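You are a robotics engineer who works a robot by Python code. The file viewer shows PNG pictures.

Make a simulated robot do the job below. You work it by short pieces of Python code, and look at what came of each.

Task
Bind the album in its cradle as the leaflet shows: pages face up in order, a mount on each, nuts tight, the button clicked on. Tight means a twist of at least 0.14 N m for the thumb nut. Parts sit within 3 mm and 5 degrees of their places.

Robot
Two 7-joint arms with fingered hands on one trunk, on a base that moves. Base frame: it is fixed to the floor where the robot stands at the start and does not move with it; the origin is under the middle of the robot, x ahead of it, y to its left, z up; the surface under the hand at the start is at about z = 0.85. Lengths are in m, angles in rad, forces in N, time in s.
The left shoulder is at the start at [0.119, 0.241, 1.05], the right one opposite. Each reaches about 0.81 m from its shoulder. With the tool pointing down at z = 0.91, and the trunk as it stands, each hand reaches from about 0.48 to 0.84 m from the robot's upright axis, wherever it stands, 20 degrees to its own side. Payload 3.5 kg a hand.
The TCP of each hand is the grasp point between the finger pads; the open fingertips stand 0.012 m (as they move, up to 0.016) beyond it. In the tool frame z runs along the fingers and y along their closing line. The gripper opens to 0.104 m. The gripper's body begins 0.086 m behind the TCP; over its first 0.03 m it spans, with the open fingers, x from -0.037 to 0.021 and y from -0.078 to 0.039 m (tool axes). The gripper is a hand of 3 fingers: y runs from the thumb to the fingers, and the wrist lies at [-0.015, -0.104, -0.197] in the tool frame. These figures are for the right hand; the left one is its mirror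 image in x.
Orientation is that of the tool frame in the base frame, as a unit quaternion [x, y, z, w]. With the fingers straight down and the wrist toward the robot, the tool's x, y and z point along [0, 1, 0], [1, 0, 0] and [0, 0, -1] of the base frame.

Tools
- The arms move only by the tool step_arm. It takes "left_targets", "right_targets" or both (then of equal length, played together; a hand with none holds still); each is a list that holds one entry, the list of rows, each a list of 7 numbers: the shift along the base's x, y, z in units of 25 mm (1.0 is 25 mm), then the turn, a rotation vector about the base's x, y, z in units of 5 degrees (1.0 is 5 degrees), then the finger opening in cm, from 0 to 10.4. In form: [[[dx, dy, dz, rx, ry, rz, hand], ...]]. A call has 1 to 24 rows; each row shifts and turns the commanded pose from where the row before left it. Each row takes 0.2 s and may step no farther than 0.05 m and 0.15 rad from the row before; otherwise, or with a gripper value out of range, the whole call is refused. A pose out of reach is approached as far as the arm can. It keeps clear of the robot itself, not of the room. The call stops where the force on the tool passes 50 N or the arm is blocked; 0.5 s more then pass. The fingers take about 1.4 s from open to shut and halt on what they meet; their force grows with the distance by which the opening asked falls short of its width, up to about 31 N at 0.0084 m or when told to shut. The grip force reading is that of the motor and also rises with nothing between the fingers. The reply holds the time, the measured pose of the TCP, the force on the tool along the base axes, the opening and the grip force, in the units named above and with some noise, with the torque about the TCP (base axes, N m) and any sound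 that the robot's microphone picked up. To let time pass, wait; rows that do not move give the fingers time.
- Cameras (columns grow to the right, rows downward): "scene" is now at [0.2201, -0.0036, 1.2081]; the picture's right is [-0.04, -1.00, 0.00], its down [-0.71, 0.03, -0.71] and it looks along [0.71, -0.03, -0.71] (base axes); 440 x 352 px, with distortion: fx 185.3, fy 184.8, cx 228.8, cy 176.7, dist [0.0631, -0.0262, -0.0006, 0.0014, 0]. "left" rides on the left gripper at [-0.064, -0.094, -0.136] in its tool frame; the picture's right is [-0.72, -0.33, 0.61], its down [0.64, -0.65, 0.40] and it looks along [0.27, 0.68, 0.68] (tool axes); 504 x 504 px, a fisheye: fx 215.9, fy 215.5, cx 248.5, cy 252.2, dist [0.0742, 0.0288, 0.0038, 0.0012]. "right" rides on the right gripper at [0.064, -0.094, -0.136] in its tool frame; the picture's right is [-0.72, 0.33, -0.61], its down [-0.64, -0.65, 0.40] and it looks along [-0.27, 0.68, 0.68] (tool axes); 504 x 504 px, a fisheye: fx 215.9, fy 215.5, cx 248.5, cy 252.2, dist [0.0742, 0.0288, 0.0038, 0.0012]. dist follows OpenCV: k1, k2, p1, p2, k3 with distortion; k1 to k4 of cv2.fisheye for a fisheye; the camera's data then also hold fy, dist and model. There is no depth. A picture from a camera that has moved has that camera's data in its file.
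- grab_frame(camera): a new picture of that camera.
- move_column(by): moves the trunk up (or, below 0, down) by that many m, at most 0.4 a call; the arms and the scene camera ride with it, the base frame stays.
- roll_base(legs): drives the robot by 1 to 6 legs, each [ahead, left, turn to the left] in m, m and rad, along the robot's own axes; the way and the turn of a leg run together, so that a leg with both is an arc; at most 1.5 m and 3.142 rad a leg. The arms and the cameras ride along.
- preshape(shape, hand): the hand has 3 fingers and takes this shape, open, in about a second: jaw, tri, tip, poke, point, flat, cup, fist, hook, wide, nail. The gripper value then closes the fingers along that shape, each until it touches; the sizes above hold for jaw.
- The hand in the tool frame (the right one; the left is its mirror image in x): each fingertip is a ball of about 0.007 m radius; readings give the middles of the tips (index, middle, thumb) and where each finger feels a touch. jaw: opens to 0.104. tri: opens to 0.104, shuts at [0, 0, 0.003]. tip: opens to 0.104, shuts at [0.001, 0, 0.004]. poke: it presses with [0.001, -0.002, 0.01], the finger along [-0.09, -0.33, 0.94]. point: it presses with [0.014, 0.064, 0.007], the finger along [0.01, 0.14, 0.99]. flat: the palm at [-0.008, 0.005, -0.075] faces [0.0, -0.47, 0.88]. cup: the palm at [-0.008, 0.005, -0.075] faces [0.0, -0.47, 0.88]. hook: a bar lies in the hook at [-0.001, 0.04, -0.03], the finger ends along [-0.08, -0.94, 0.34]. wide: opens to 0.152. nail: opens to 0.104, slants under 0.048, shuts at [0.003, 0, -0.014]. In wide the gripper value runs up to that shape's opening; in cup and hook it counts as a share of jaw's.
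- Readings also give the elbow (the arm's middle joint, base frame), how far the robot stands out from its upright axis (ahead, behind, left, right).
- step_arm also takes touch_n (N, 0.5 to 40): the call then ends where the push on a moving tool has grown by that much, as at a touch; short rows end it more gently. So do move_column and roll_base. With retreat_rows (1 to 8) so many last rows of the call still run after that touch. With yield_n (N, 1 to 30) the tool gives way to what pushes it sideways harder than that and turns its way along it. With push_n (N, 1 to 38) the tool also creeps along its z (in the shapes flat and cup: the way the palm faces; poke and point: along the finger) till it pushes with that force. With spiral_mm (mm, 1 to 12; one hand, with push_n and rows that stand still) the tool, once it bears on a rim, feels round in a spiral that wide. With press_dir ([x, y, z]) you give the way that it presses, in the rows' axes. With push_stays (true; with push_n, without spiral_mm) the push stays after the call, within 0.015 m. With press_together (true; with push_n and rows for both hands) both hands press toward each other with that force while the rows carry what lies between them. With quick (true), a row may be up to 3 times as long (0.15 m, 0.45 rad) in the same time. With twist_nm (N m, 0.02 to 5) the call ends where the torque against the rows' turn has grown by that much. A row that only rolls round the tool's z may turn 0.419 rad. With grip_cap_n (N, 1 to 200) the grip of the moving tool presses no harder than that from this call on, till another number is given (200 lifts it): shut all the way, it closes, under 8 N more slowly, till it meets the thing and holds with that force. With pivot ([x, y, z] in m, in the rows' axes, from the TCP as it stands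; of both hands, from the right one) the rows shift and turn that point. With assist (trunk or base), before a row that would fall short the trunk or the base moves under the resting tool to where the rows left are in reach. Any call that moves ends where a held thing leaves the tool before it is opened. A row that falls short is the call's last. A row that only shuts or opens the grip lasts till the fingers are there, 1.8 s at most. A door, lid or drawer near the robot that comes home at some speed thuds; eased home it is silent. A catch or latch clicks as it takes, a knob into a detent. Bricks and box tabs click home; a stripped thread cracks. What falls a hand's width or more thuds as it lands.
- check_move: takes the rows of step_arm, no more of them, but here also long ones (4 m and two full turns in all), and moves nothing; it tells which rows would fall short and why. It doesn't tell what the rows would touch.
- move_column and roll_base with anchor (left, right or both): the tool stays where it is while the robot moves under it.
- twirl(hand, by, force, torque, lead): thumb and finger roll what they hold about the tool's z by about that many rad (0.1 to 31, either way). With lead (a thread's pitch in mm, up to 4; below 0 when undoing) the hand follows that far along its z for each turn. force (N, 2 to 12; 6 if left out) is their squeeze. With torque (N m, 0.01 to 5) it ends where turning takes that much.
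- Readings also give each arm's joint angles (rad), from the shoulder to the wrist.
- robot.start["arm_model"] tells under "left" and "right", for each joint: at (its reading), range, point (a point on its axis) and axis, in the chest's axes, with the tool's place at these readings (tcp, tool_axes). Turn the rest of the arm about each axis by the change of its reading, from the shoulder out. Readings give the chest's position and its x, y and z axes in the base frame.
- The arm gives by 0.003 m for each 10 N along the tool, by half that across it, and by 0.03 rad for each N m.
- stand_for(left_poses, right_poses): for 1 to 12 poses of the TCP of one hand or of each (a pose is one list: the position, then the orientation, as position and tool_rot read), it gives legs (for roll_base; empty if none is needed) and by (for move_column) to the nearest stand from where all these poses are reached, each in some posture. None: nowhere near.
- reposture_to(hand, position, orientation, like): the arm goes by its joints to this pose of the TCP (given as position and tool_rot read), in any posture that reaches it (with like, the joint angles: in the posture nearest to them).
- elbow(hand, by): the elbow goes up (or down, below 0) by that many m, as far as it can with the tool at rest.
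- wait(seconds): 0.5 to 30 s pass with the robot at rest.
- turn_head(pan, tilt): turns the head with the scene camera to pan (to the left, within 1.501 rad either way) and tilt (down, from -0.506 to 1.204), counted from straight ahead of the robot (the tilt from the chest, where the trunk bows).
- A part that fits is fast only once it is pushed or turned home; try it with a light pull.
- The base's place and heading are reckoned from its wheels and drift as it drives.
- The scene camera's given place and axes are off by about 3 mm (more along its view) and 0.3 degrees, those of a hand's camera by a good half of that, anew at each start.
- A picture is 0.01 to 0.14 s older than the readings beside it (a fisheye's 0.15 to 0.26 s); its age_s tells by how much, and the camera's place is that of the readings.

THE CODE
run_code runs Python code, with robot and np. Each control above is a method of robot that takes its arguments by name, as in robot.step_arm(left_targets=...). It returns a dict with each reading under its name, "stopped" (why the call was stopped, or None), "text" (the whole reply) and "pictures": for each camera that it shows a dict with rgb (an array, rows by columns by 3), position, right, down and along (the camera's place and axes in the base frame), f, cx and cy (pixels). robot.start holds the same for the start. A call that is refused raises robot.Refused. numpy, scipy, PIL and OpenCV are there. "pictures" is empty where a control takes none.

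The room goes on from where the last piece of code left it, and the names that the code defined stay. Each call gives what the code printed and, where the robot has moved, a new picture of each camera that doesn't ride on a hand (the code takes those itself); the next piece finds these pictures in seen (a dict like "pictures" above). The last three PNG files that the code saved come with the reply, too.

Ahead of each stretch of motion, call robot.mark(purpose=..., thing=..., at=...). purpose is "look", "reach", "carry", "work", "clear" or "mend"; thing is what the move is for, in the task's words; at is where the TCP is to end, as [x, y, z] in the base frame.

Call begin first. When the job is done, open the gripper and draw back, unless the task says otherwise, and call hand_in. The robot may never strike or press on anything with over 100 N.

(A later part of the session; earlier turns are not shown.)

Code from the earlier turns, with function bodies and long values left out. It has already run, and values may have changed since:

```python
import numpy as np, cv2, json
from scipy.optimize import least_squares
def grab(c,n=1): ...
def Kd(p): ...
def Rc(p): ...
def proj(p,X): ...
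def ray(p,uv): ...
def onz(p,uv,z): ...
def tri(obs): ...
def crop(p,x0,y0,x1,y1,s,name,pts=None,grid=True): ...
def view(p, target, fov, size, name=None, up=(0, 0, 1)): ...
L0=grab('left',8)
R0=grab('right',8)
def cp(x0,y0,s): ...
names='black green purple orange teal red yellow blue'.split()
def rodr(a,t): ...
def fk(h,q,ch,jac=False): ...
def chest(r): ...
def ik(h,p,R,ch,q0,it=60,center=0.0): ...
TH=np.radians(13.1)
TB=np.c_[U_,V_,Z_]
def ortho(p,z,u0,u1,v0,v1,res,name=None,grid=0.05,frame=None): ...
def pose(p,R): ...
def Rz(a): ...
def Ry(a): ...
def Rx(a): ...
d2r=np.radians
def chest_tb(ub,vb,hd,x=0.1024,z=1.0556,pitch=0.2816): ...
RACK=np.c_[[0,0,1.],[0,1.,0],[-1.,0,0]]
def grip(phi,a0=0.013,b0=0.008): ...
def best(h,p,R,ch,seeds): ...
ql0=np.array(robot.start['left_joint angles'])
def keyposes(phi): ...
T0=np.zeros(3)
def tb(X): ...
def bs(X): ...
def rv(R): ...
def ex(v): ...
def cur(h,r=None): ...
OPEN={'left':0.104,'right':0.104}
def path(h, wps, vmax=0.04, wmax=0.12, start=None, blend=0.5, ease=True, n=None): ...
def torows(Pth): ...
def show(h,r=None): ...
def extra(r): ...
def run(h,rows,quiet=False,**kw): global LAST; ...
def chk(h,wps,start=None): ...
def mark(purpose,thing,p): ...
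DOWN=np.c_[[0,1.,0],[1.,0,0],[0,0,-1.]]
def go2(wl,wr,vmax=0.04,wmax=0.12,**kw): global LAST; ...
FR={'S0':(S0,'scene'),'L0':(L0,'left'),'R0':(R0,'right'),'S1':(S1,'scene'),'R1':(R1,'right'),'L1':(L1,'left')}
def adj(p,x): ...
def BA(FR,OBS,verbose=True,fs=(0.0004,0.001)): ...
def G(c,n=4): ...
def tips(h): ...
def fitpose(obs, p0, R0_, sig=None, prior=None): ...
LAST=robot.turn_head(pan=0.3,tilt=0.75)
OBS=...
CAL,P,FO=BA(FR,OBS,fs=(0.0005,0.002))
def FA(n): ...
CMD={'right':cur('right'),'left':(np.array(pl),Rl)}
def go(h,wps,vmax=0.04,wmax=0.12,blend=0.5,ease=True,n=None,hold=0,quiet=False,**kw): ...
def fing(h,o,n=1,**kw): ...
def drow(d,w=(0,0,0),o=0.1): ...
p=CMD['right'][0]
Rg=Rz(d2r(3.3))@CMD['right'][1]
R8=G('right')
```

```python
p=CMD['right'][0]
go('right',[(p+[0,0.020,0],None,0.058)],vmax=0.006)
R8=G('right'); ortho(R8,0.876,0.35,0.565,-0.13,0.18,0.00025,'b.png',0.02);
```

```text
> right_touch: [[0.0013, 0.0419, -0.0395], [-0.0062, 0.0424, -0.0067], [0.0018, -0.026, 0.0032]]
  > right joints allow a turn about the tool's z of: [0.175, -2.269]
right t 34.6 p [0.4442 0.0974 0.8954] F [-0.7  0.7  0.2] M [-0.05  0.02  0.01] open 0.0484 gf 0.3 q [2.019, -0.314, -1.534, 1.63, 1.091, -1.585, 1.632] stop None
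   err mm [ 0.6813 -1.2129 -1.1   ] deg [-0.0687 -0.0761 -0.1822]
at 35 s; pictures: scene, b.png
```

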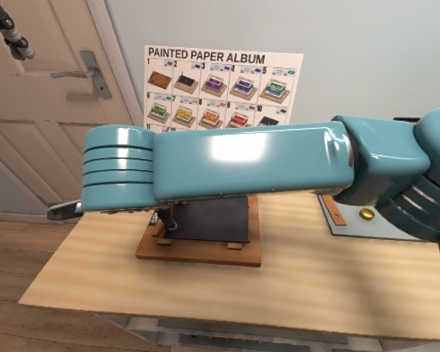

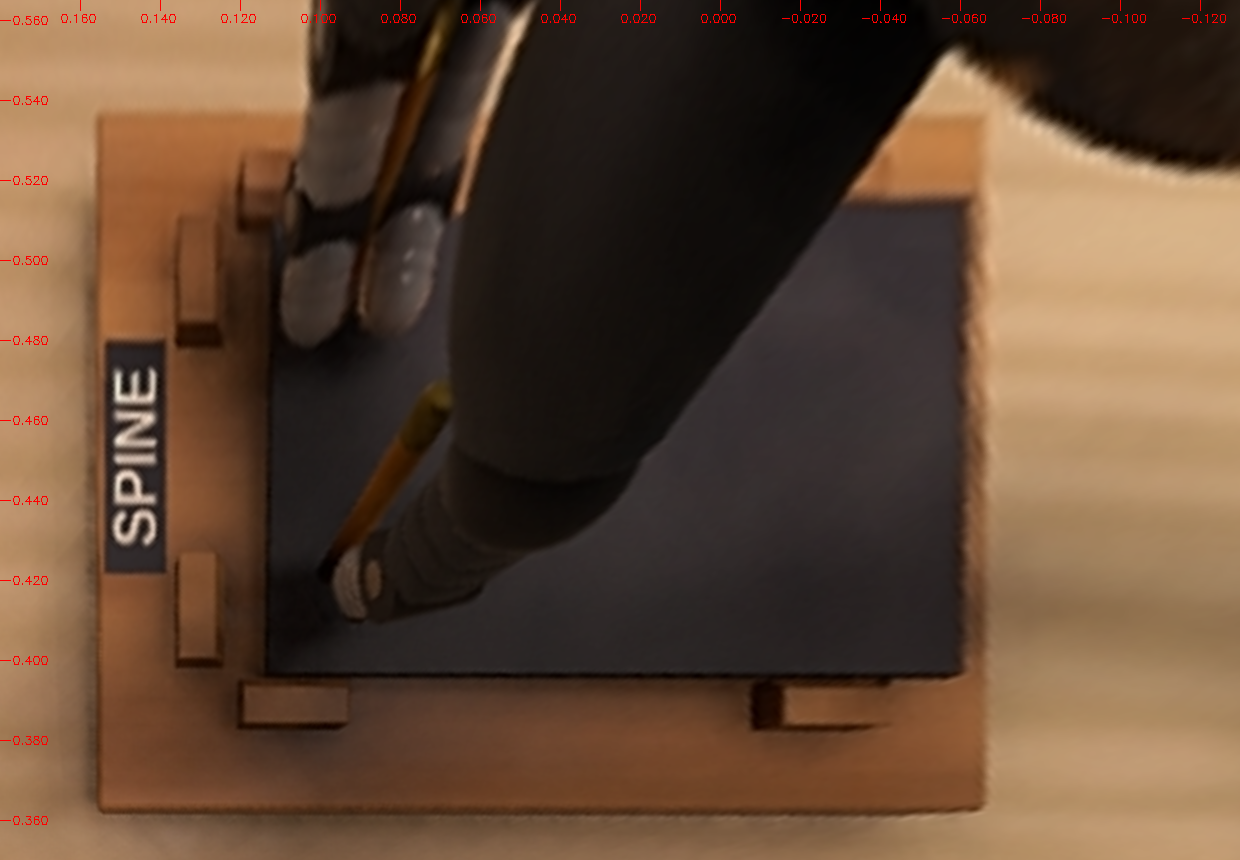

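```python
p=CMD['right'][0]
go('right',[(p+[0.0003,0.0103,0],Rz(d2r(0.6))@CMD['right'][1],0.058)],vmax=0.005)
R8=G('right'); ortho(R8,0.876,0.35,0.565,-0.13,0.18,0.00025,'b.png',0.02);
```

```text
> right_touch: [[0.0, 0.0418, -0.0103], [-0.0057, 0.042, -0.0012], -]
  > right joints allow a turn about the tool's z of: [0.175, -2.094]
  > stopped in row 4 (right hand): the held thing left the tool; the commanded pose is now the measured one
right t 36.2 p [0.4456 0.1066 0.8958] F [-1.3 -2.  -0.6] M [-0.01  0.   -0.05] open 0.0579 gf 0.1 q [2.018, -0.344, -1.532, 1.593, 1.089, -1.58, 1.618] stop stopped in row 4 (right hand): the held thing left the tool; the commanded pose is now the measured one
   err mm [ 1.6873 -2.371  -0.7   ] deg [-0.0665 -0.0768 -0.4622]
at 36 s; pictures: scene, b.png
```

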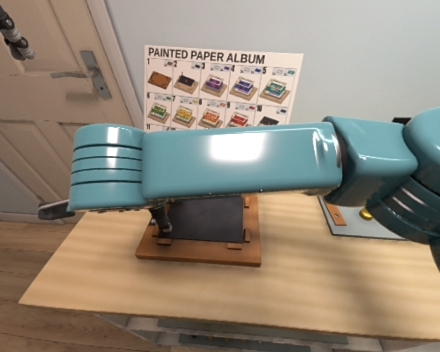

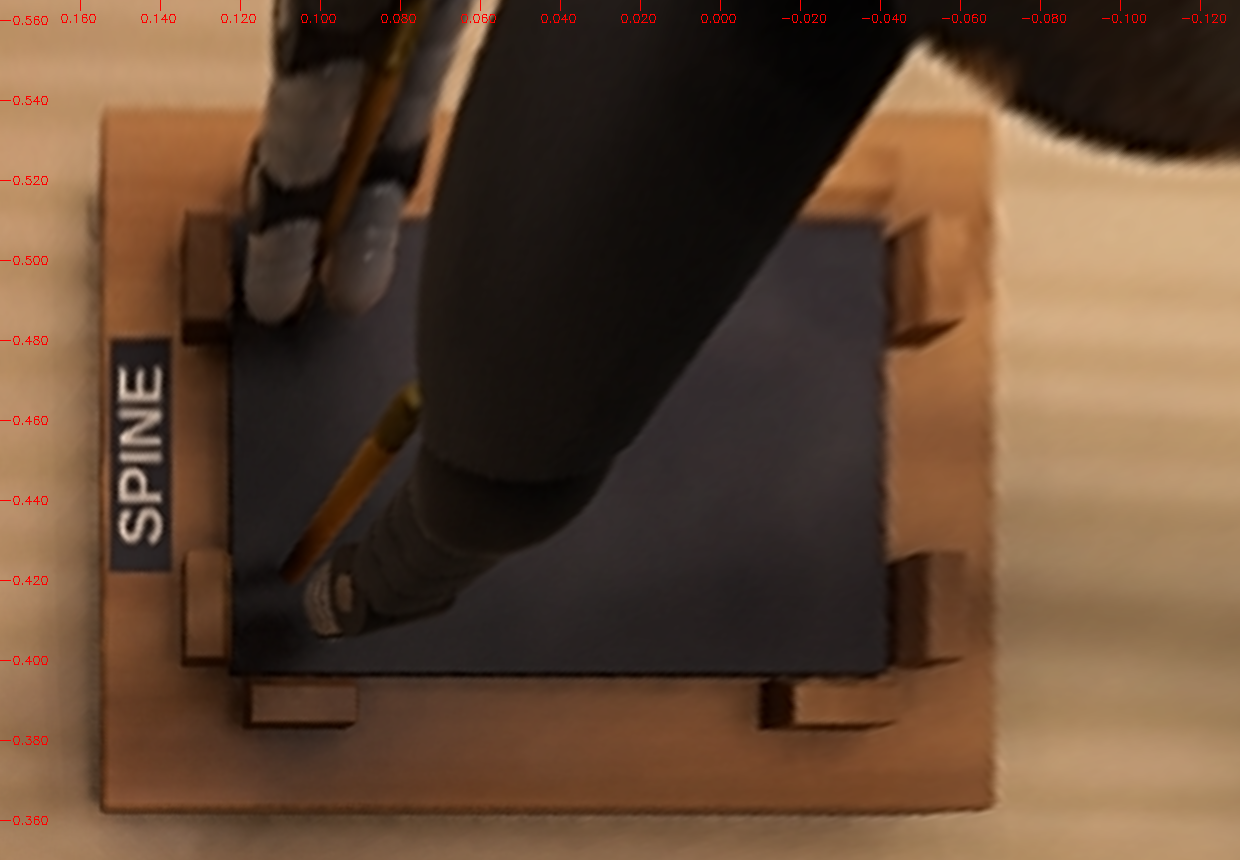

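```python
CMD['right']=cur('right'); p=CMD['right'][0]
mark('clear','back cover',[0.45,-0.10,1.03])
fing('right',0.092,1,quiet=True,grip_cap_n=200)
go('right',[([0.450,0.105,0.965],None,0.092),([0.45,-0.10,1.03],DOWN,0.092)],vmax=0.04)
R9=G('right'); S9=G('scene'); L9=G('left')
crop(S9,120,150,280,280,8,'a.png'); crop(L9,375,180,504,355,6,'b.png'); crop(R9,0,130,220,380,5,'c.png');
```

```text
> right joints allow a turn about the tool's z of: [2.094, -2.793]
right t 39.5 p [ 0.4489 -0.0996  1.03  ] F [-0.5 -0.2 -0.1] M [-0.04  0.03  0.03] open 0.0921 gf 0.0 q [2.358, 0.33, -1.44, 1.988, 1.484, -1.564, 1.457] stop None
   err mm [-1.1006  0.3634  0.    ] deg [-0.0897 -0.0712  0.296 ]
at 39 s; pictures: scene, a.png, b.png, c.png
```

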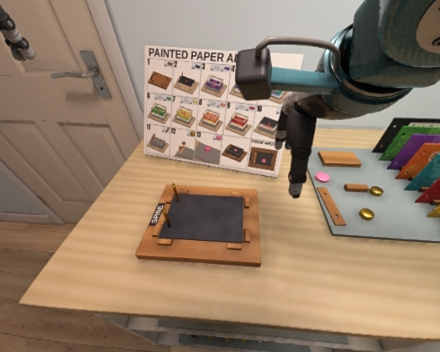

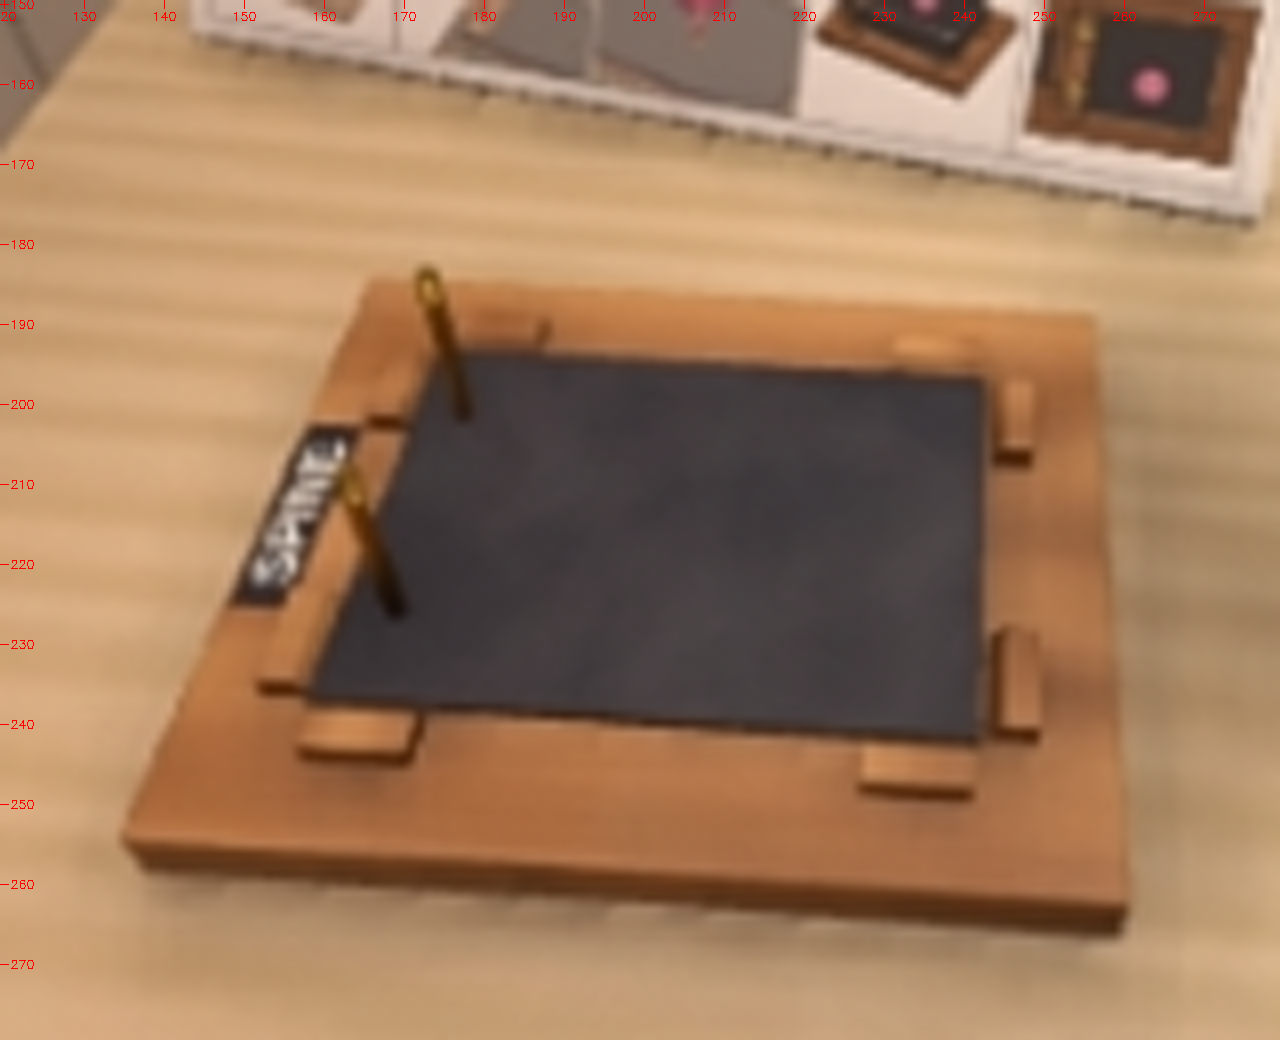

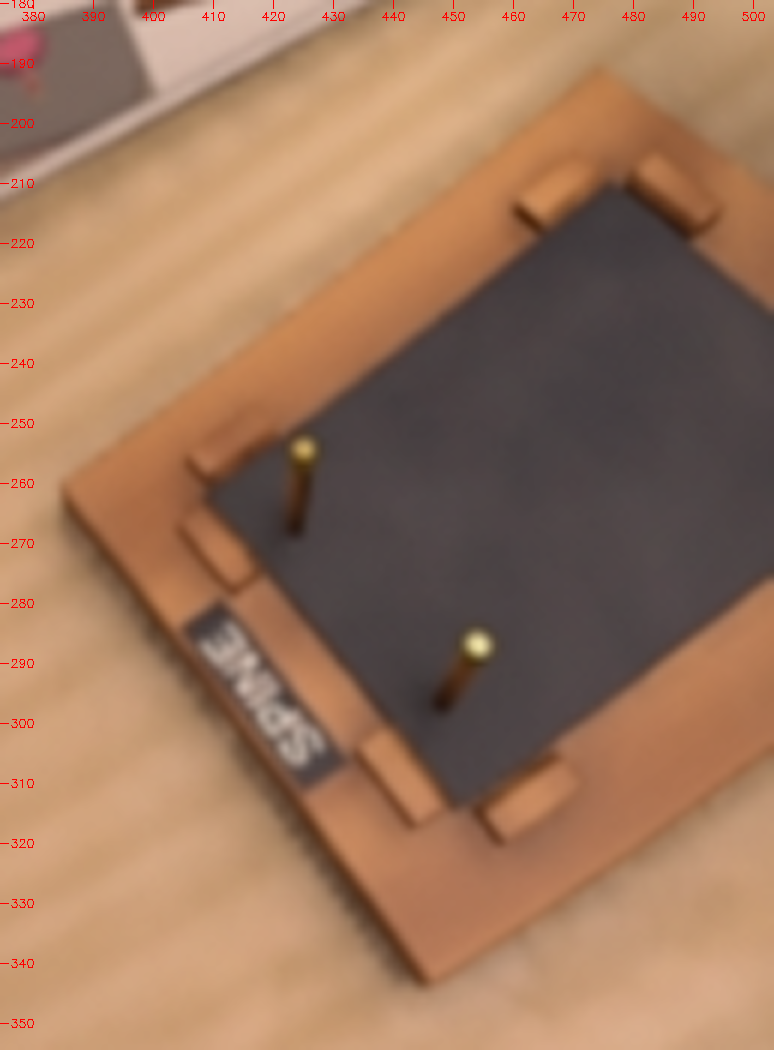

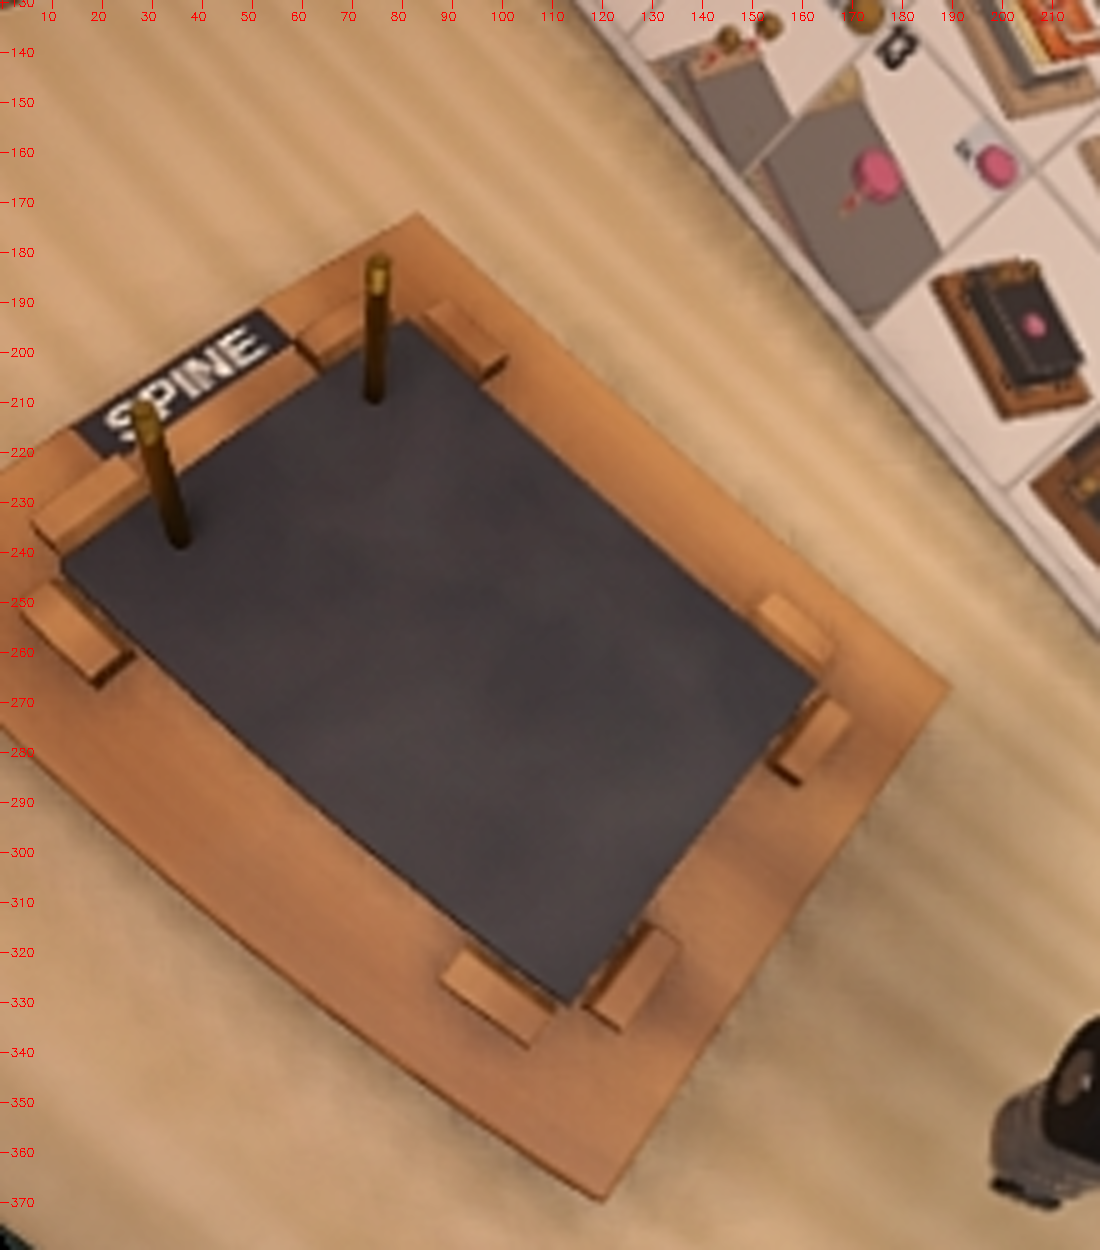

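```python
s9=cp(120,150,8); l9=cp(375,180,6); r9=cp(0,130,5)
for n,pc_,c in(('R9',R9,'right'),('S9',S9,'scene'),('L9',L9,'left')): FR[n]=(adj(pc_,-CAL[c]),c)
o9={'S9':(s9,dict(cov_fl=(437,349),cov_fr=(987,378),cov_nr=(978,740),cov_nl=(305,696),pf_top=(427,271),pf_base=(463,413),pn_top=(345,470),pn_base=(396,609))),
'L9':(l9,dict(cov_fl=(205,494),cov_fr=(613,179),cov_nl=(456,808),pf_top=(304,449),pf_base=(295,527),pn_top=(478,644),pn_base=(442,704))),
'R9':(r9,dict(cov_fl=(406,319),cov_fr=(818,684),cov_nr=(571,1006),cov_nl=(59,564),pf_top=(378,260),pf_base=(374,397),pn_top=(143,408),pn_base=(179,539)))}
for f,(t,d) in o9.items():
    for k,q in d.items(): OBS.append((f,k+'9',t(*q),.4))
OBS+=[('S9','cr_fl',s9(366,280),.4),('S9','cr_fr',s9(1096,316),.4),('S9','cr_nr',s9(1130,903),.4),('S9','cr_nl',s9(120,836),.4),('L9','cr_fl',l9(61,486),.4),('L9','cr_fr',l9(601,64),.4),('L9','cr_nl',l9(429,985),.4),('R9','cr_fl',r9(418,211),.4),('R9','cr_fr',r9(951,684),.4),('R9','cr_nr',r9(603,1198),.5)]
CAL,P,FO=BA(FR,OBS,fs=(0.0008,0.003))
for k in P:
    if k.endswith('9') or k.startswith(('cr','purple','blue','black','mat')): print(k,tb(P[k]))
PT={k:tb(v) for k,v in P.items()}
CAMT={'left':(np.array([-0.064,-0.094,-0.136]),np.array([0.27,0.68,0.68])),'right':(np.array([0.064,-0.094,-0.136]),np.array([-0.27,0.68,0.68]))}
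ch=chest_tb(0.005,-0.37,d2r(28)); ql=np.array(LAST['left_joint angles'])
for yaw in (0,20,40,60):
  for pit in (0,20,35):
    R=Rz(d2r(yaw))@Ry(d2r(-pit))@DOWN; p=np.array([0.454,0.112,1.105])-R@CAMT['left'][0]
    b=best('left',p,R,ch,[ql,ql0]); print(yaw,pit,p,'wrist',p+R@[0.015,-0.104,-0.197],b[0],round(b[1],2),np.round(b[2],2))
```

```text
cost 40.53406722615183 221 
cal [[ 0.3611 -0.8617  3.0203 -0.263  -2.9604 -1.4703]
 [-0.1401  0.812  -2.2261  2.0235 -1.0806 -0.3267]
 [ 0.1965 -0.1011  1.5001 -0.0077 -0.6614 -0.2588]] 
frames [[-0.06    0.0557  0.4376  0.1158 -0.2426 -1.0205]
 [-0.2159  0.1315  0.3812  1.2382  1.0966 -0.4604]
 [-0.1172  0.161   0.3028 -0.3467 -1.7472  0.2965]
 [ 0.1316  0.1235 -0.0563  1.0989 -1.0167  0.0904]
 [ 0.3933  0.6617 -0.2307  1.3474 -0.3466  0.2618]
 [ 0.0739 -0.0949 -0.0476 -0.5513 -0.7118  0.3249]
 [ 0.3779 -0.8217  0.1539 -0.0731 -0.6951  1.3685]
 [-0.2008  0.5073 -0.0583  0.5562  0.2651 -0.7548]
 [-0.0196 -0.3532 -0.3687 -0.8381  0.3334 -0.3004]
 [-0.111   0.2176 -0.2658  1.7274 -1.0816 -0.4327]
 [-0.3463 -0.6524  0.0192 -1.5215  0.9649 -1.8389]
 [ 0.006   0.0279  0.1058 -0.5565 -1.0182  0.1645]
 [ 0.1894  0.079  -0.3102  1.6092 -1.7097 -0.1662]]
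black_bl [ 0.7399 -0.4385  0.8598]
black_tl [ 0.7391 -0.4385  0.9734]
black_tr [ 0.7385 -0.6005  0.9731]
blue_bl [ 0.4593 -0.4399  0.8585]
blue_tl [ 0.4596 -0.4397  0.9684]
cov_fl9 [0.5103 0.123  0.8771]
cov_fr9 [ 0.5098 -0.0402  0.8763]
cov_nl9 [0.3977 0.1236 0.8762]
cov_nr9 [ 0.397  -0.0402  0.8757]
cr_fl [0.5419 0.1549 0.8733]
cr_fr [ 0.5421 -0.0733  0.8719]
cr_nl [0.3643 0.1553 0.8712]
cr_nr [ 0.3642 -0.0731  0.8704]
mat_fl [ 0.7607 -0.2254  0.857 ]
mat_nl [ 0.4404 -0.2255  0.8546]
pf_base9 [0.4862 0.1088 0.8765]
pf_top9 [0.4862 0.1086 0.9343]
pn_base9 [0.422  0.1091 0.8765]
pn_top9 [0.4225 0.1086 0.9341]
purple_bl [ 0.6595 -0.4402  0.8599]
purple_tl [ 0.6598 -0.4401  0.9692]
purple_tr [ 0.6593 -0.6     0.9686]
0 0 [0.548 0.176 0.969] wrist [0.444 0.191 1.166] False -0.84 [ 2.02  0.54 -1.47  0.93  1.63 -1.17 -0.09]
0 20 [0.5888 0.176  1.0094] wrist [0.4237 0.191  1.1589] False -0.99 [ 1.82  0.58 -1.08  1.09  1.35 -0.98 -0.05]
0 35 [0.609  0.176  1.0475] wrist [0.4108 0.191  1.1492] False -1.04 [ 1.78  0.64 -1.06  1.18  1.34 -0.72 -0.01]
20 0 [0.5204 0.2043 0.969 ] wrist [0.4176 0.1828 1.166 ] False -0.83 [ 2.06  0.66 -1.54  1.15  1.42 -1.18  0.39]
20 20 [0.5588 0.2183 1.0094] wrist [0.3985 0.1759 1.1589] False -0.97 [ 1.85  0.7  -1.18  1.3   1.03 -1.04  0.47]
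20 35 [0.5778 0.2252 1.0475] wrist [0.3864 0.1715 1.1492] False -1.13 [ 1.81  0.75 -1.17  1.39  0.83 -0.82  0.62]
40 0 [0.4849 0.2214 0.969 ] wrist [0.3956 0.1661 1.166 ] False -0.69 [ 2.11  0.74 -1.59  1.34  1.25 -1.31  0.84]
40 20 [0.5162 0.2477 1.0094] wrist [0.38   0.1531 1.1589] False -0.86 [ 2.08  0.8  -1.56  1.47  0.91 -1.14  1.  ]
40 35 [0.5316 0.2607 1.0475] wrist [0.3701 0.1448 1.1492] False -0.91 [ 2.05  0.83 -1.54  1.55  0.62 -1.05  1.16]
60 0 [0.4456 0.2254 0.969 ] wrist [0.3806 0.1428 1.166 ] False -0.5 [ 2.17  0.78 -1.66  1.48  1.17 -1.51  1.24]
60 20 [0.466  0.2608 1.0094] wrist [0.3705 0.1253 1.1589] False -0.54 [ 2.14  0.81 -1.63  1.59  0.81 -1.46  1.32]
60 35 [0.4761 0.2782 1.0475] wrist [0.364  0.1141 1.1492] False -0.56 [ 2.11  0.83 -1.61  1.66  0.52 -1.45  1.38]
at 39 s; pictures: none, as the robot has not moved
```

```python
x0,y0,h0=LAST['robot x, y, heading']; tgt=bs([0.003,-0.37,0]); h1=TH+d2r(28); dth=h1-h0
ch_=Rz(-h0)@(tgt-[x0,y0,0]); tw=Rz(-dth/2)@ch_*(dth/2)/np.sin(dth/2); print(tw,dth)
robot.mark(purpose='reach',thing='purple page',at=[float(x) for x in bs([0.661,-0.59,0.96])])
LAST=robot.roll_base(legs=[[float(tw[0]),float(tw[1]),float(dth)]]); print(LAST['text'])
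print(tb([*LAST['robot x, y, heading'][:2],0]),np.degrees(LAST['robot x, y, heading'][2]-TH))
S10=G('scene'); R10=G('right'); L10=G('left')
crop(S10,0,0,440,352,3,'a.png'); crop(R10,0,0,504,504,2,'b.png');
```

```text
[-0.0429 -0.3738  0.    ] 0.7143303225696694
time: 41.9
left_position: [0.1234, 0.194, 1.1502]
left_tool_rot: [0.265, 0.964, 0.001, -0.001]
left_contact_force: [0.0, -0.5, 1.0]
left_moment: [-0.03, 0.03, 0.01]
left_opening: 0.1039
left_finger_force: 0.1
left_shape: jaw
left_fingertips: [[-0.0054, 0.0586, 0.0042], [0.0114, 0.0593, 0.0038], [0.0001, -0.0581, 0.0018]]
left_joint angles: [2.95, 1.302, -1.618, 1.986, 1.705, -2.011, 0.92]
left_elbow: [-0.1327, 0.1491, 1.1448]
right_position: [0.4293, -0.0486, 1.0306]
right_tool_rot: [0.303, 0.953, 0.001, 0.001]
right_contact_force: [1.3, 0.4, 0.3]
right_moment: [-0.01, 0.0, 0.04]
right_opening: 0.0921
right_finger_force: 0.0
right_shape: wide
right_fingertips: [[0.0063, 0.0525, 0.0047], [-0.0106, 0.0529, 0.0039], [-0.0008, -0.0548, 0.0029]]
right_joint angles: [2.358, 0.328, -1.442, 1.988, 1.484, -1.564, 1.457]
right_elbow: [0.5724, -0.3384, 1.1948]
trunk travel left (down, up): [-0.15, 0.604]
robot x, y, heading: [0.0856, -0.3547, 0.724]
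stands out: [0.538, 0.24, 0.589, 0.366]
chest position: [0.1623, -0.29, 1.0562]
chest axes: [[0.7196, 0.6363, -0.2781], [-0.6625, 0.7491, -0.0004], [0.2081, 0.1845, 0.9605]]
head pan, tilt: [0.298, 0.75]
[ 0.003  -0.3649  0.    ] 28.3821443674716
at 42 s; pictures: scene, a.png, b.png
```

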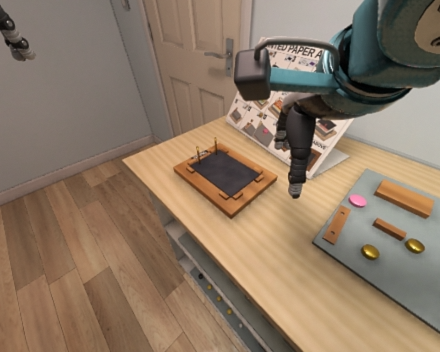

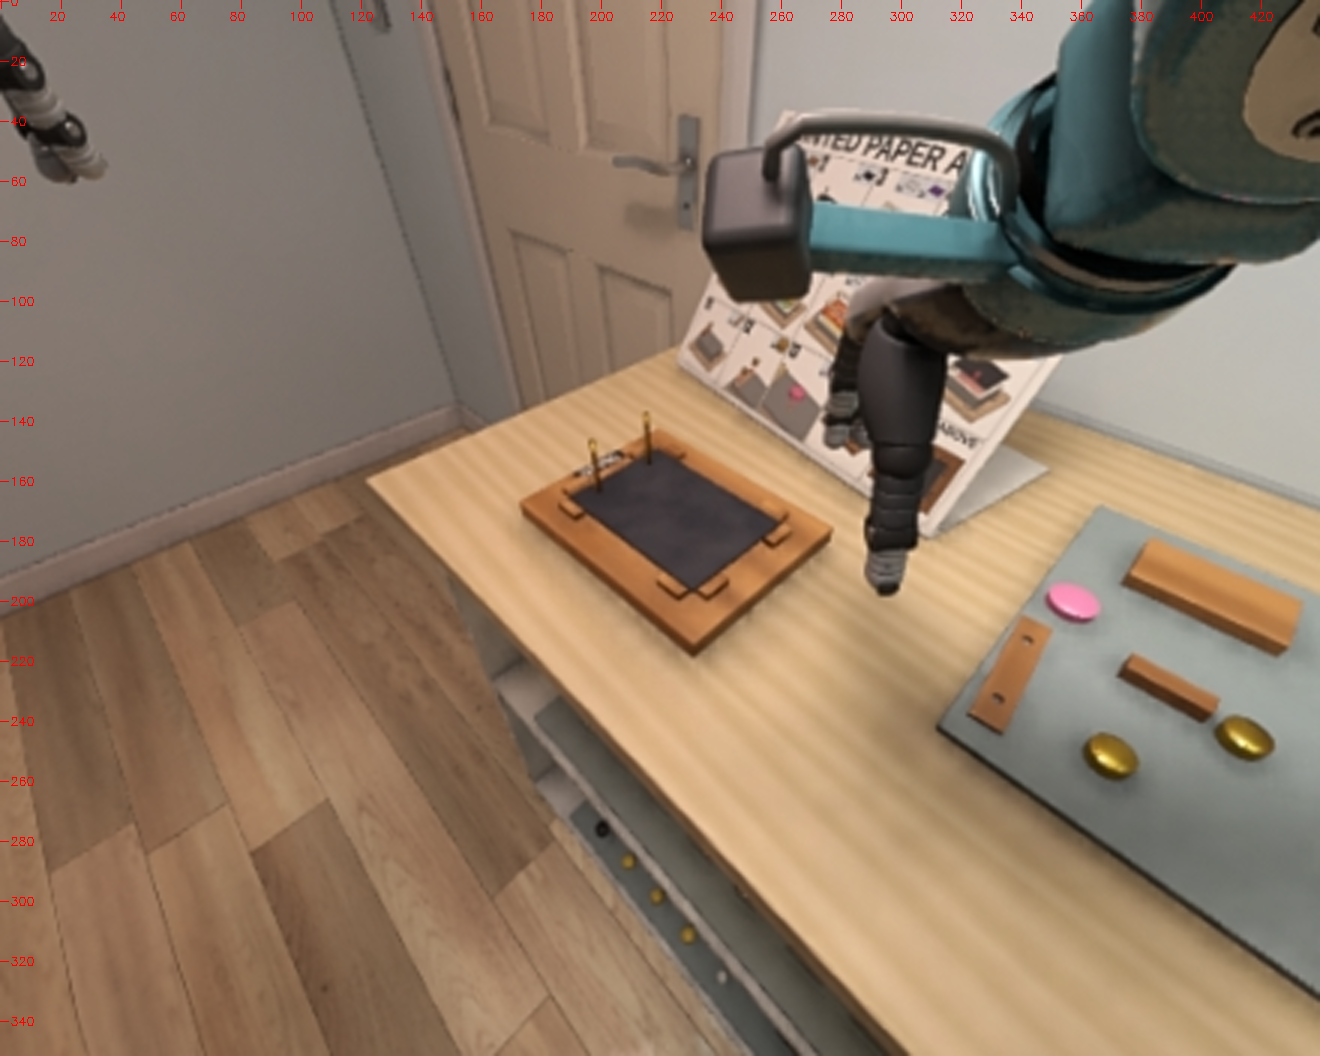

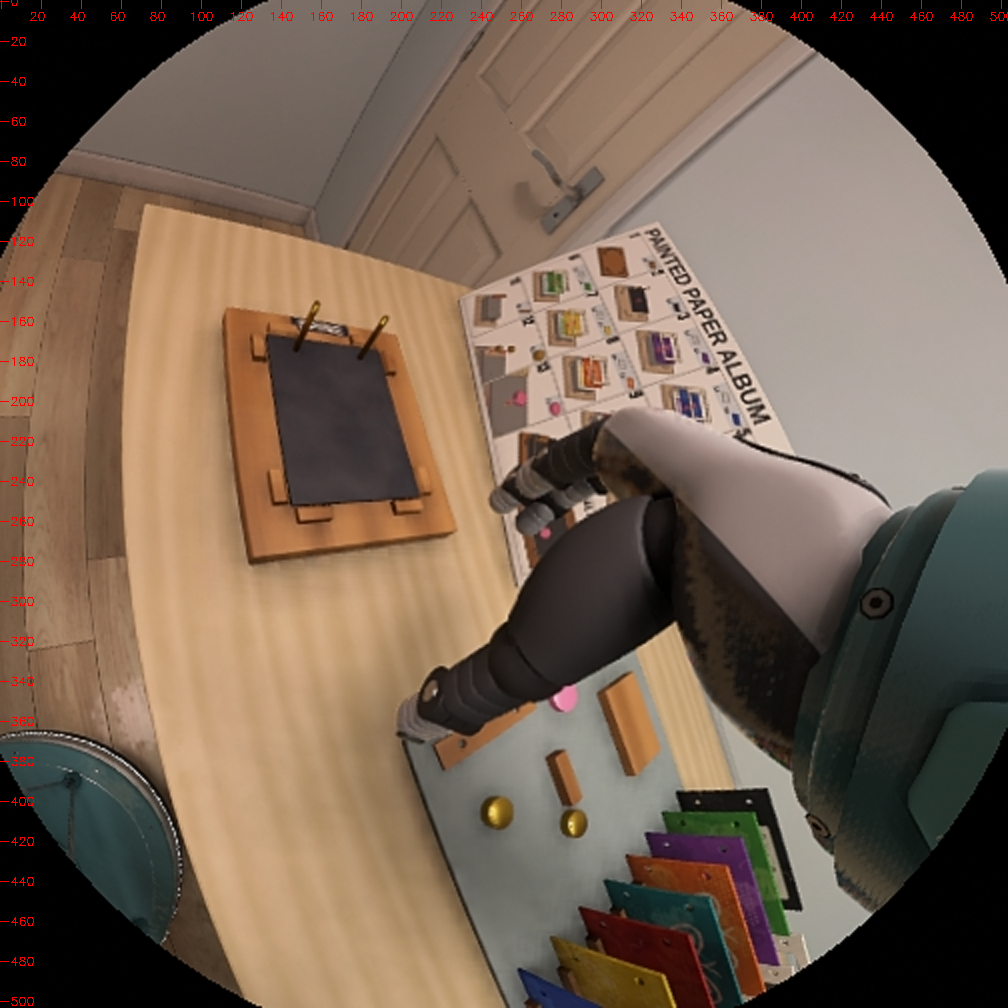

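```python
keysR=['cr_fl','cr_fr','cr_nl','cr_nr','cov_fl9','cov_fr9','cov_nl9','cov_nr9','pf_top9','pn_top9','mat_nl','mat_fl','sh_f','sh_n']+[n+s for n in names for s in('_tl','_bl')]
X=bs([PT[k] for k in keysR])
crop(S10,165,125,385,255,6,'a.png',proj(S10,X)); crop(R10,100,140,240,290,7,'b.png',proj(R10,X)); crop(R10,250,385,410,504,8,'c.png',proj(R10,X));
```

```text
at 42 s; pictures: a.png, b.png, c.png
```

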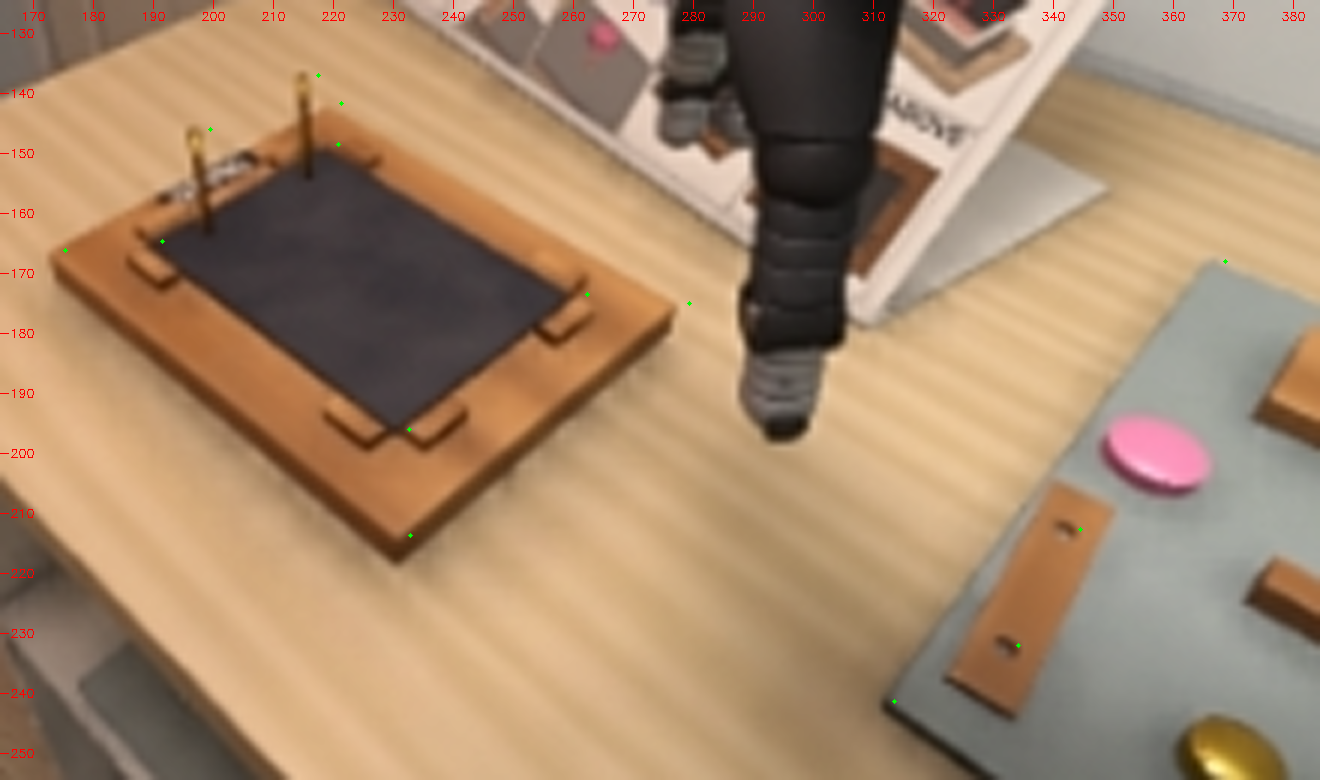

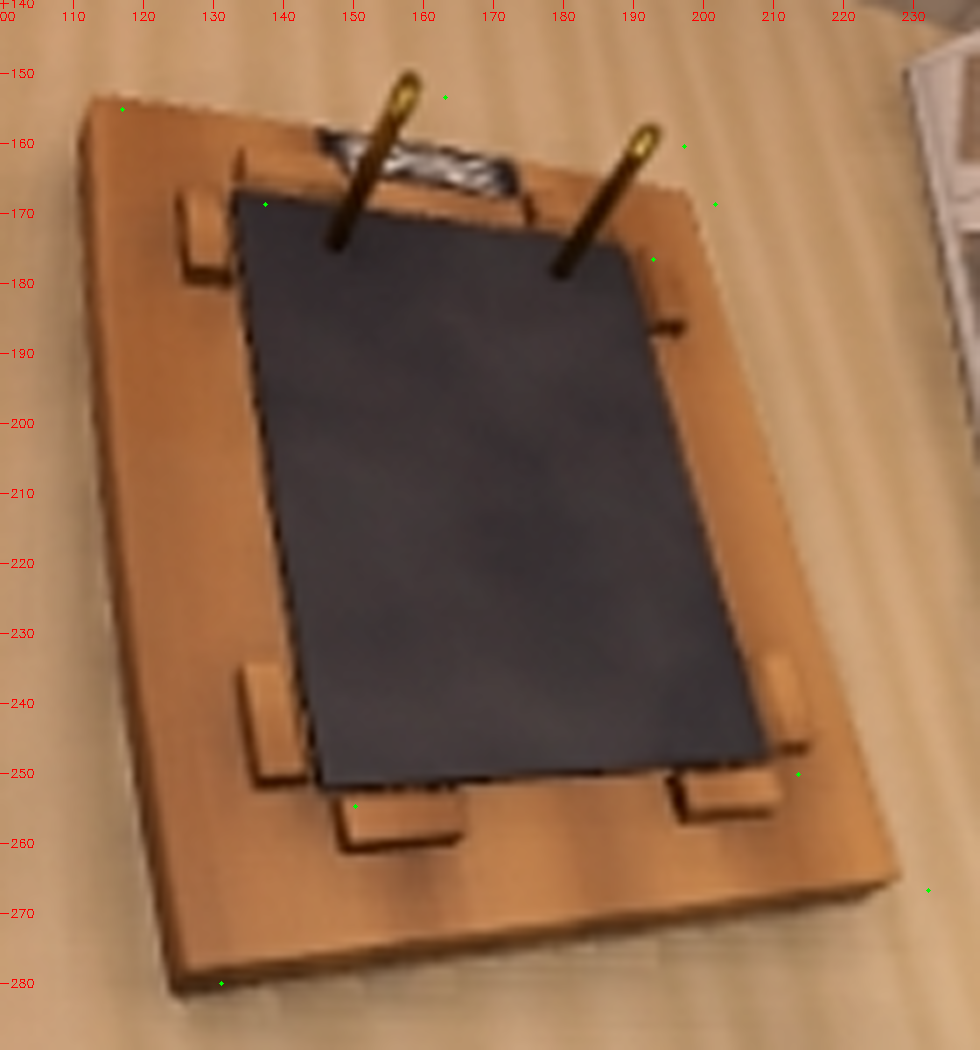

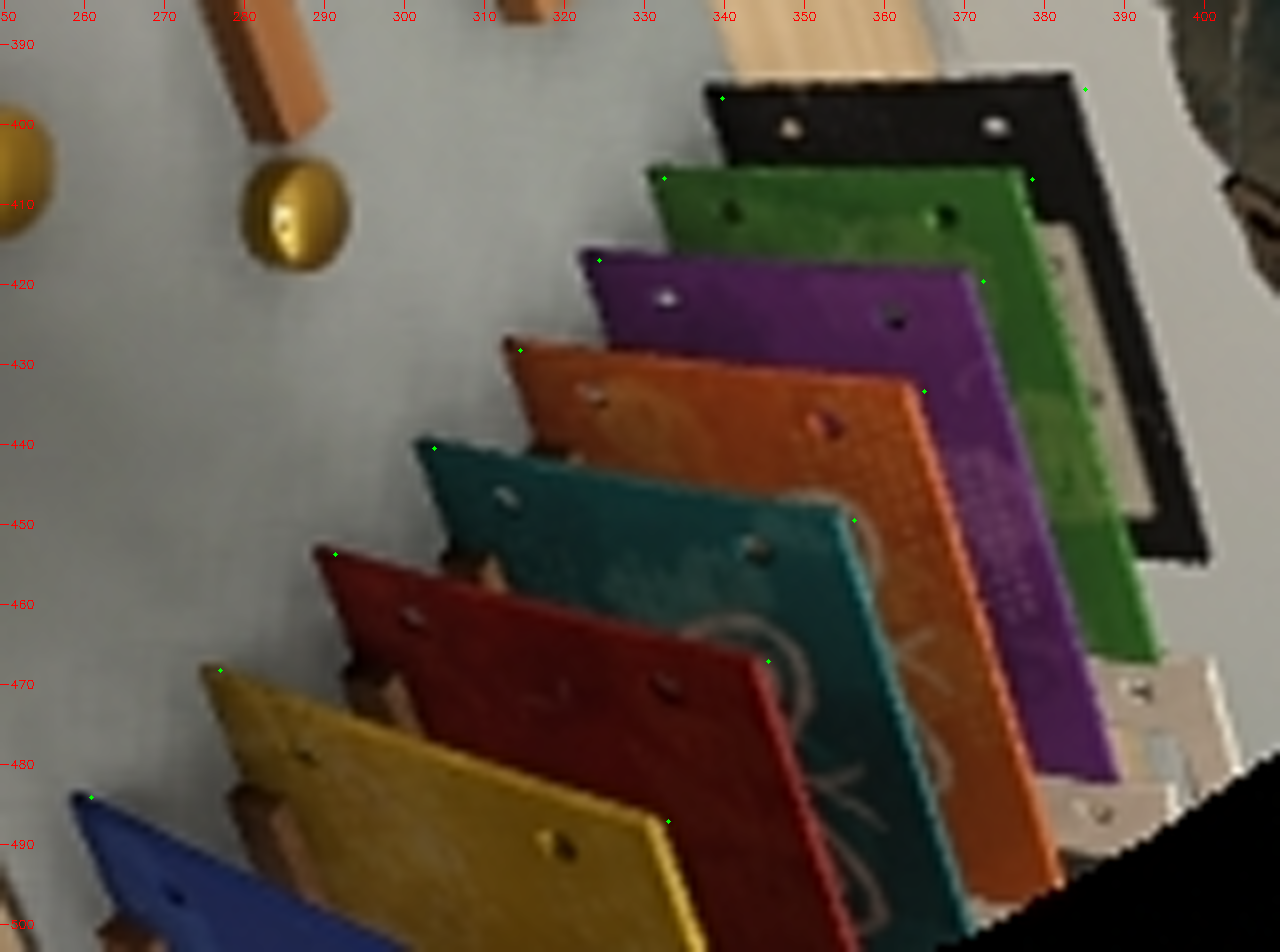

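```python
def setframe(th,t0):
    global TH,TB,T0
    TH=th; TB=Rz(th); T0=np.array(t0,float)
def register(obs,w=None):
    def res(x): return np.concatenate([proj(p,Rz(x[2])@m+[x[0],x[1],0])[0]-uv for p,m,uv in obs])
    s=least_squares(res,[T0[0],T0[1],TH],x_scale=1e-3); print(s.x-[T0[0],T0[1],TH],np.round(s.fun,1)); setframe(s.x[2],[s.x[0],s.x[1],0])
a_=cp(165,125,6); b_=cp(100,140,7); c_=cp(250,385,8)
ob=[(S10,PT[k],a_(*q)) for k,q in dict(cr_fl=(328,106),cr_fr=(676,307),cr_nr=(397,540),cr_nl=(50,256),cov_fl9=(324,148),cov_fr9=(571,299),cov_nr9=(395,432),cov_nl9=(147,243),pf_top9=(303,76),pn_top9=(194,130),sh_f=(1065,528),sh_n=(1006,645),mat_fl=(1212,260),mat_nl=(882,704)).items()]
ob+=[(R10,PT[k],b_(*q)) for k,q in dict(cr_fl=(688,190),cr_fr=(901,877),cr_nr=(185,974),cr_nl=(92,97),cov_fl9=(625,246),cov_fr9=(771,760),cov_nr9=(324,789),cov_nl9=(236,190),pf_top9=(652,131),pn_top9=(411,78)).items()]
ob+=[(R10,PT[k],c_(*q)) for k,q in dict(black_tl=(1071,75),green_tl=(1019,170),purple_tl=(968,271),orange_tl=(910,384),teal_tl=(841,511),red_tl=(757,656),yellow_tl=(657,817),black_bl=(705,86),green_bl=(647,168),purple_bl=(581,251),orange_bl=(502,340),teal_bl=(416,440),red_bl=(314,547),yellow_bl=(200,666),blue_bl=(71,793)).items()]
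register(ob)
CMD={h:cur(h) for h in('left','right')}
print(CMD['right'][0],CMD['left'][0],tb([*LAST['robot x, y, heading'][:2],0]),np.degrees(LAST['robot x, y, heading'][2]-TH))
ROW=dict(black=0.7392,green=0.6995,purple=0.6596,orange=0.6196,teal=0.5796,red=0.5396,yellow=0.4996,blue=0.4596)
PHI=d2r(40); g,Rg=grip(PHI,0.015,0.011)
RPICK=RACK@Rg
def pickp(u,vc=-0.520,zc=0.914): return np.array([u,vc,zc])+RACK@g
HC=np.array([0.4542,0.1087,0.9342]); HY=0.066
def placep(hc,tu=-10,tv=-3):
    Rp=Rx(d2r(tu))@Ry(d2r(tv)); return np.array(hc)+Rp@(g-[0,HY,0]),Rp@Rg
RL=Rz(d2r(20))@Ry(d2r(-20))@DOWN; PL=np.array([0.454,0.112,1.105])-RL@CAMT['left'][0]
pk=pickp(ROW['purple'])
mid=(np.array([0.56,-0.25,1.04]),Ry(d2r(55))@RPICK)
r=chk('right',[([0.55,-0.35,1.06],ex(0.5*rv(RPICK@CMD['right'][1].T))@CMD['right'][1]),(pk+[0,0,0.05],RPICK),(pk,RPICK),(pk+[0,0,0.03],RPICK),(pk+[0,0.17,0.11],RPICK),mid,placep(HC+[0,-0.03,0.02]),placep(HC+[0,0,0.005]),placep(HC+[0,0,-0.04])])
r=chk('left',[(PL,RL)])
```

```text
[-0.0065 -0.0012  0.0073] [-0.4 -0.  -0.4 -0.4 -0.7 -0.1 -0.5 -0.3 -0.3 -0.2 -0.1 -0.4 -0.5  0.2 -0.4  0.3 -0.4  0.3 -0.3  0.4 -0.4  0.2 -0.9  0.2 -0.8  0.1 -1.  -0.   0.3
 -0.1  0.5 -0.   0.4 -0.2 -0.1 -0.1  0.4 -0.2  0.3  0.1 -0.2  0.6 -0.2  0.1  0.5 -0.3  0.3  0.5  0.6  0.3  0.4 -0.1  0.6  0.1  0.3 -0.   0.1  0.3
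 -0.3  0.1 -0.6  0.2  0.9  0.2  0.8  0.   0.8  0.   0.7  0.3  0.6  0.1  0.8  0.2  0.5  0.   0.3  0.2]
[ 0.4126 -0.148   1.0306] [0.1719 0.1594 1.1502] [ 0.0069 -0.3653  0.    ] 27.964897277232275
every row is in reach
right fingertips at the last pose, as now bent (base frame): [[0.489, 0.094, 0.867], [0.481, 0.079, 0.868], [0.477, 0.104, 0.974]]
every row is in reach
left fingertips at the last pose, as now bent (base frame): [[0.535, 0.368, 1.027], [0.527, 0.382, 1.026], [0.44, 0.311, 0.988]]
at 42 s; pictures: scene
```

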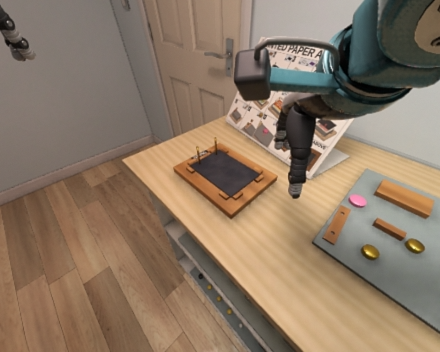

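```python
CAMAX={'left':np.array([[-0.72,-0.33,0.61],[0.64,-0.65,0.40],[0.27,0.68,0.68]]),'right':np.array([[-0.72,0.33,-0.61],[-0.64,-0.65,0.40],[-0.27,0.68,0.68]])}
def fakecam(h,p,R):
    q=dict(L0 if h=='left' else R0); q['position']=bs(p+R@CAMT[h][0]); q['right'],q['down'],q['along']=CAMAX[h]@(TB@R).T; return q
def chtb(r=None):
    c=chest(r or LAST); return tb(c[0]),TB.T@c[1]
ch=chtb(); ql=np.array(LAST['left_joint angles'])
pts=np.array([[0.486,0.109,0.934],[0.422,0.109,0.934],[0.509,0.123,0.94],[0.399,0.123,0.94],[0.509,-0.036,0.96],[0.399,-0.036,0.96],[0.454,0.146,0.872]])
for yaw,pit,cv_ in ((0,0,0.115),(20,0,0.115),(20,-10,0.115),(35,-10,0.115),(20,-10,0.13),(0,-15,0.125),(10,-15,0.125)):
    R=Rz(d2r(yaw))@Ry(d2r(-pit))@DOWN; p=np.array([0.454,cv_,1.115])-R@CAMT['left'][0]
    b=best('left',p,R,ch,[ql,ql0]); print(yaw,pit,p,b[0],round(b[1],2)); print('   ',np.round(proj(fakecam('left',p,R),bs(pts))).astype(int).tolist())
```

```text
0 0 [0.548 0.179 0.979] False -0.82
    [[386, 315], [442, 390], [353, 302], [446, 436], [500, 157], [667, 255], [379, 373]]
20 0 [0.5204 0.2073 0.979 ] False -0.81
    [[401, 311], [428, 400], [373, 287], [414, 441], [583, 187], [724, 363], [375, 363]]
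20 -10 [0.4969 0.1987 0.9647] False -0.66
    [[374, 278], [400, 360], [348, 256], [389, 397], [545, 164], [649, 323], [351, 328]]
35 -10 [0.4738 0.207  0.9647] False -0.61
    [[385, 278], [389, 363], [364, 249], [368, 396], [597, 210], [646, 402], [350, 321]]
20 -10 [0.4969 0.2137 0.9647] False -0.66
    [[393, 272], [421, 354], [365, 249], [411, 393], [562, 157], [670, 313], [365, 324]]
0 -15 [0.5096 0.189  0.9593] False -0.58
    [[358, 259], [411, 324], [326, 248], [415, 363], [464, 111], [596, 207], [351, 316]]
10 -15 [0.4976 0.1977 0.9593] False -0.59
    [[365, 258], [406, 332], [336, 242], [404, 370], [502, 126], [619, 250], [350, 313]]
at 42 s; pictures: none, as the robot has not moved
```

```python
def go2(wl,wr,vmax=0.04,wmax=0.12,**kw):
    global LAST
    st={h:(*CMD[h],OPEN[h]) for h in('left','right')}
    n=max(len(path('left',wl,vmax,wmax,start=st['left'])),len(path('right',wr,vmax,wmax,start=st['right'])))-1
    A=path('left',wl,vmax,wmax,n=n,start=st['left']); B=path('right',wr,vmax,wmax,n=n,start=st['right']); a=torows(A); b=torows(B)
    for i in range(0,n,24):
        LAST=robot.step_arm(left_targets=[a[i:i+24]],right_targets=[b[i:i+24]],**kw); extra(LAST)
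        if LAST['stopped']: break
    OPEN['left']=a[-1][6]/100; OPEN['right']=b[-1][6]/100; show('left'); show('right')
    for h,Q in(('left',A),('right',B)): CMD[h]=cur(h) if LAST['stopped'] else Q[-1][:2]
RL=Rz(d2r(10))@Ry(d2r(12))@DOWN; PL=np.array([0.454,0.118,1.12])-RL@CAMT['left'][0]; print(PL)
mark('reach','purple page',pk)
LAST=robot.preshape(shape='jaw',hand='right'); OPEN['right']=0.104
Rm=ex(0.6*rv(RPICK@CMD['right'][1].T))@CMD['right'][1]
go2([(PL,RL,0.05)],[([0.58,-0.42,1.06],Rm,0.035),(pk+[0,0,0.048],RPICK,0.02)])
print(LAST['right_fingertips'],LAST['chest position'])
R11=G('right'); L11=G('left'); crop(R11,0,0,504,504,2,'a.png'); crop(L11,0,0,504,504,2,'b.png');
```

```text
[0.5056 0.1921 0.9674]
  > left joints allow a turn about the tool's z of: [0.349, -1.396]
  > right joints allow a turn about the tool's z of: [1.396, -1.571]
left t 46.8 p [0.5075 0.192  0.9684] F [-0.9  0.5 -0.3] M [0.   0.01 0.  ] open 0.0504 gf 0.1 q [2.122, 0.527, -1.621, 0.897, 1.67, -1.342, 0.07] stop None
right t 46.8 p [ 0.6606 -0.5871  1.0095] F [-1.1 -0.6  0.3] M [-0.02  0.01 -0.01] open 0.0211 gf 0.1 q [2.154, 1.855, -1.438, 1.831, 1.812, -1.112, 0.7] stop None
[[0.0058, 0.0173, 0.0043], [-0.0115, 0.017, 0.0038], [-0.0003, -0.0168, 0.0021]] [0.1623, -0.2911, 1.0551]
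at 47 s; pictures: scene, a.png, b.png
```

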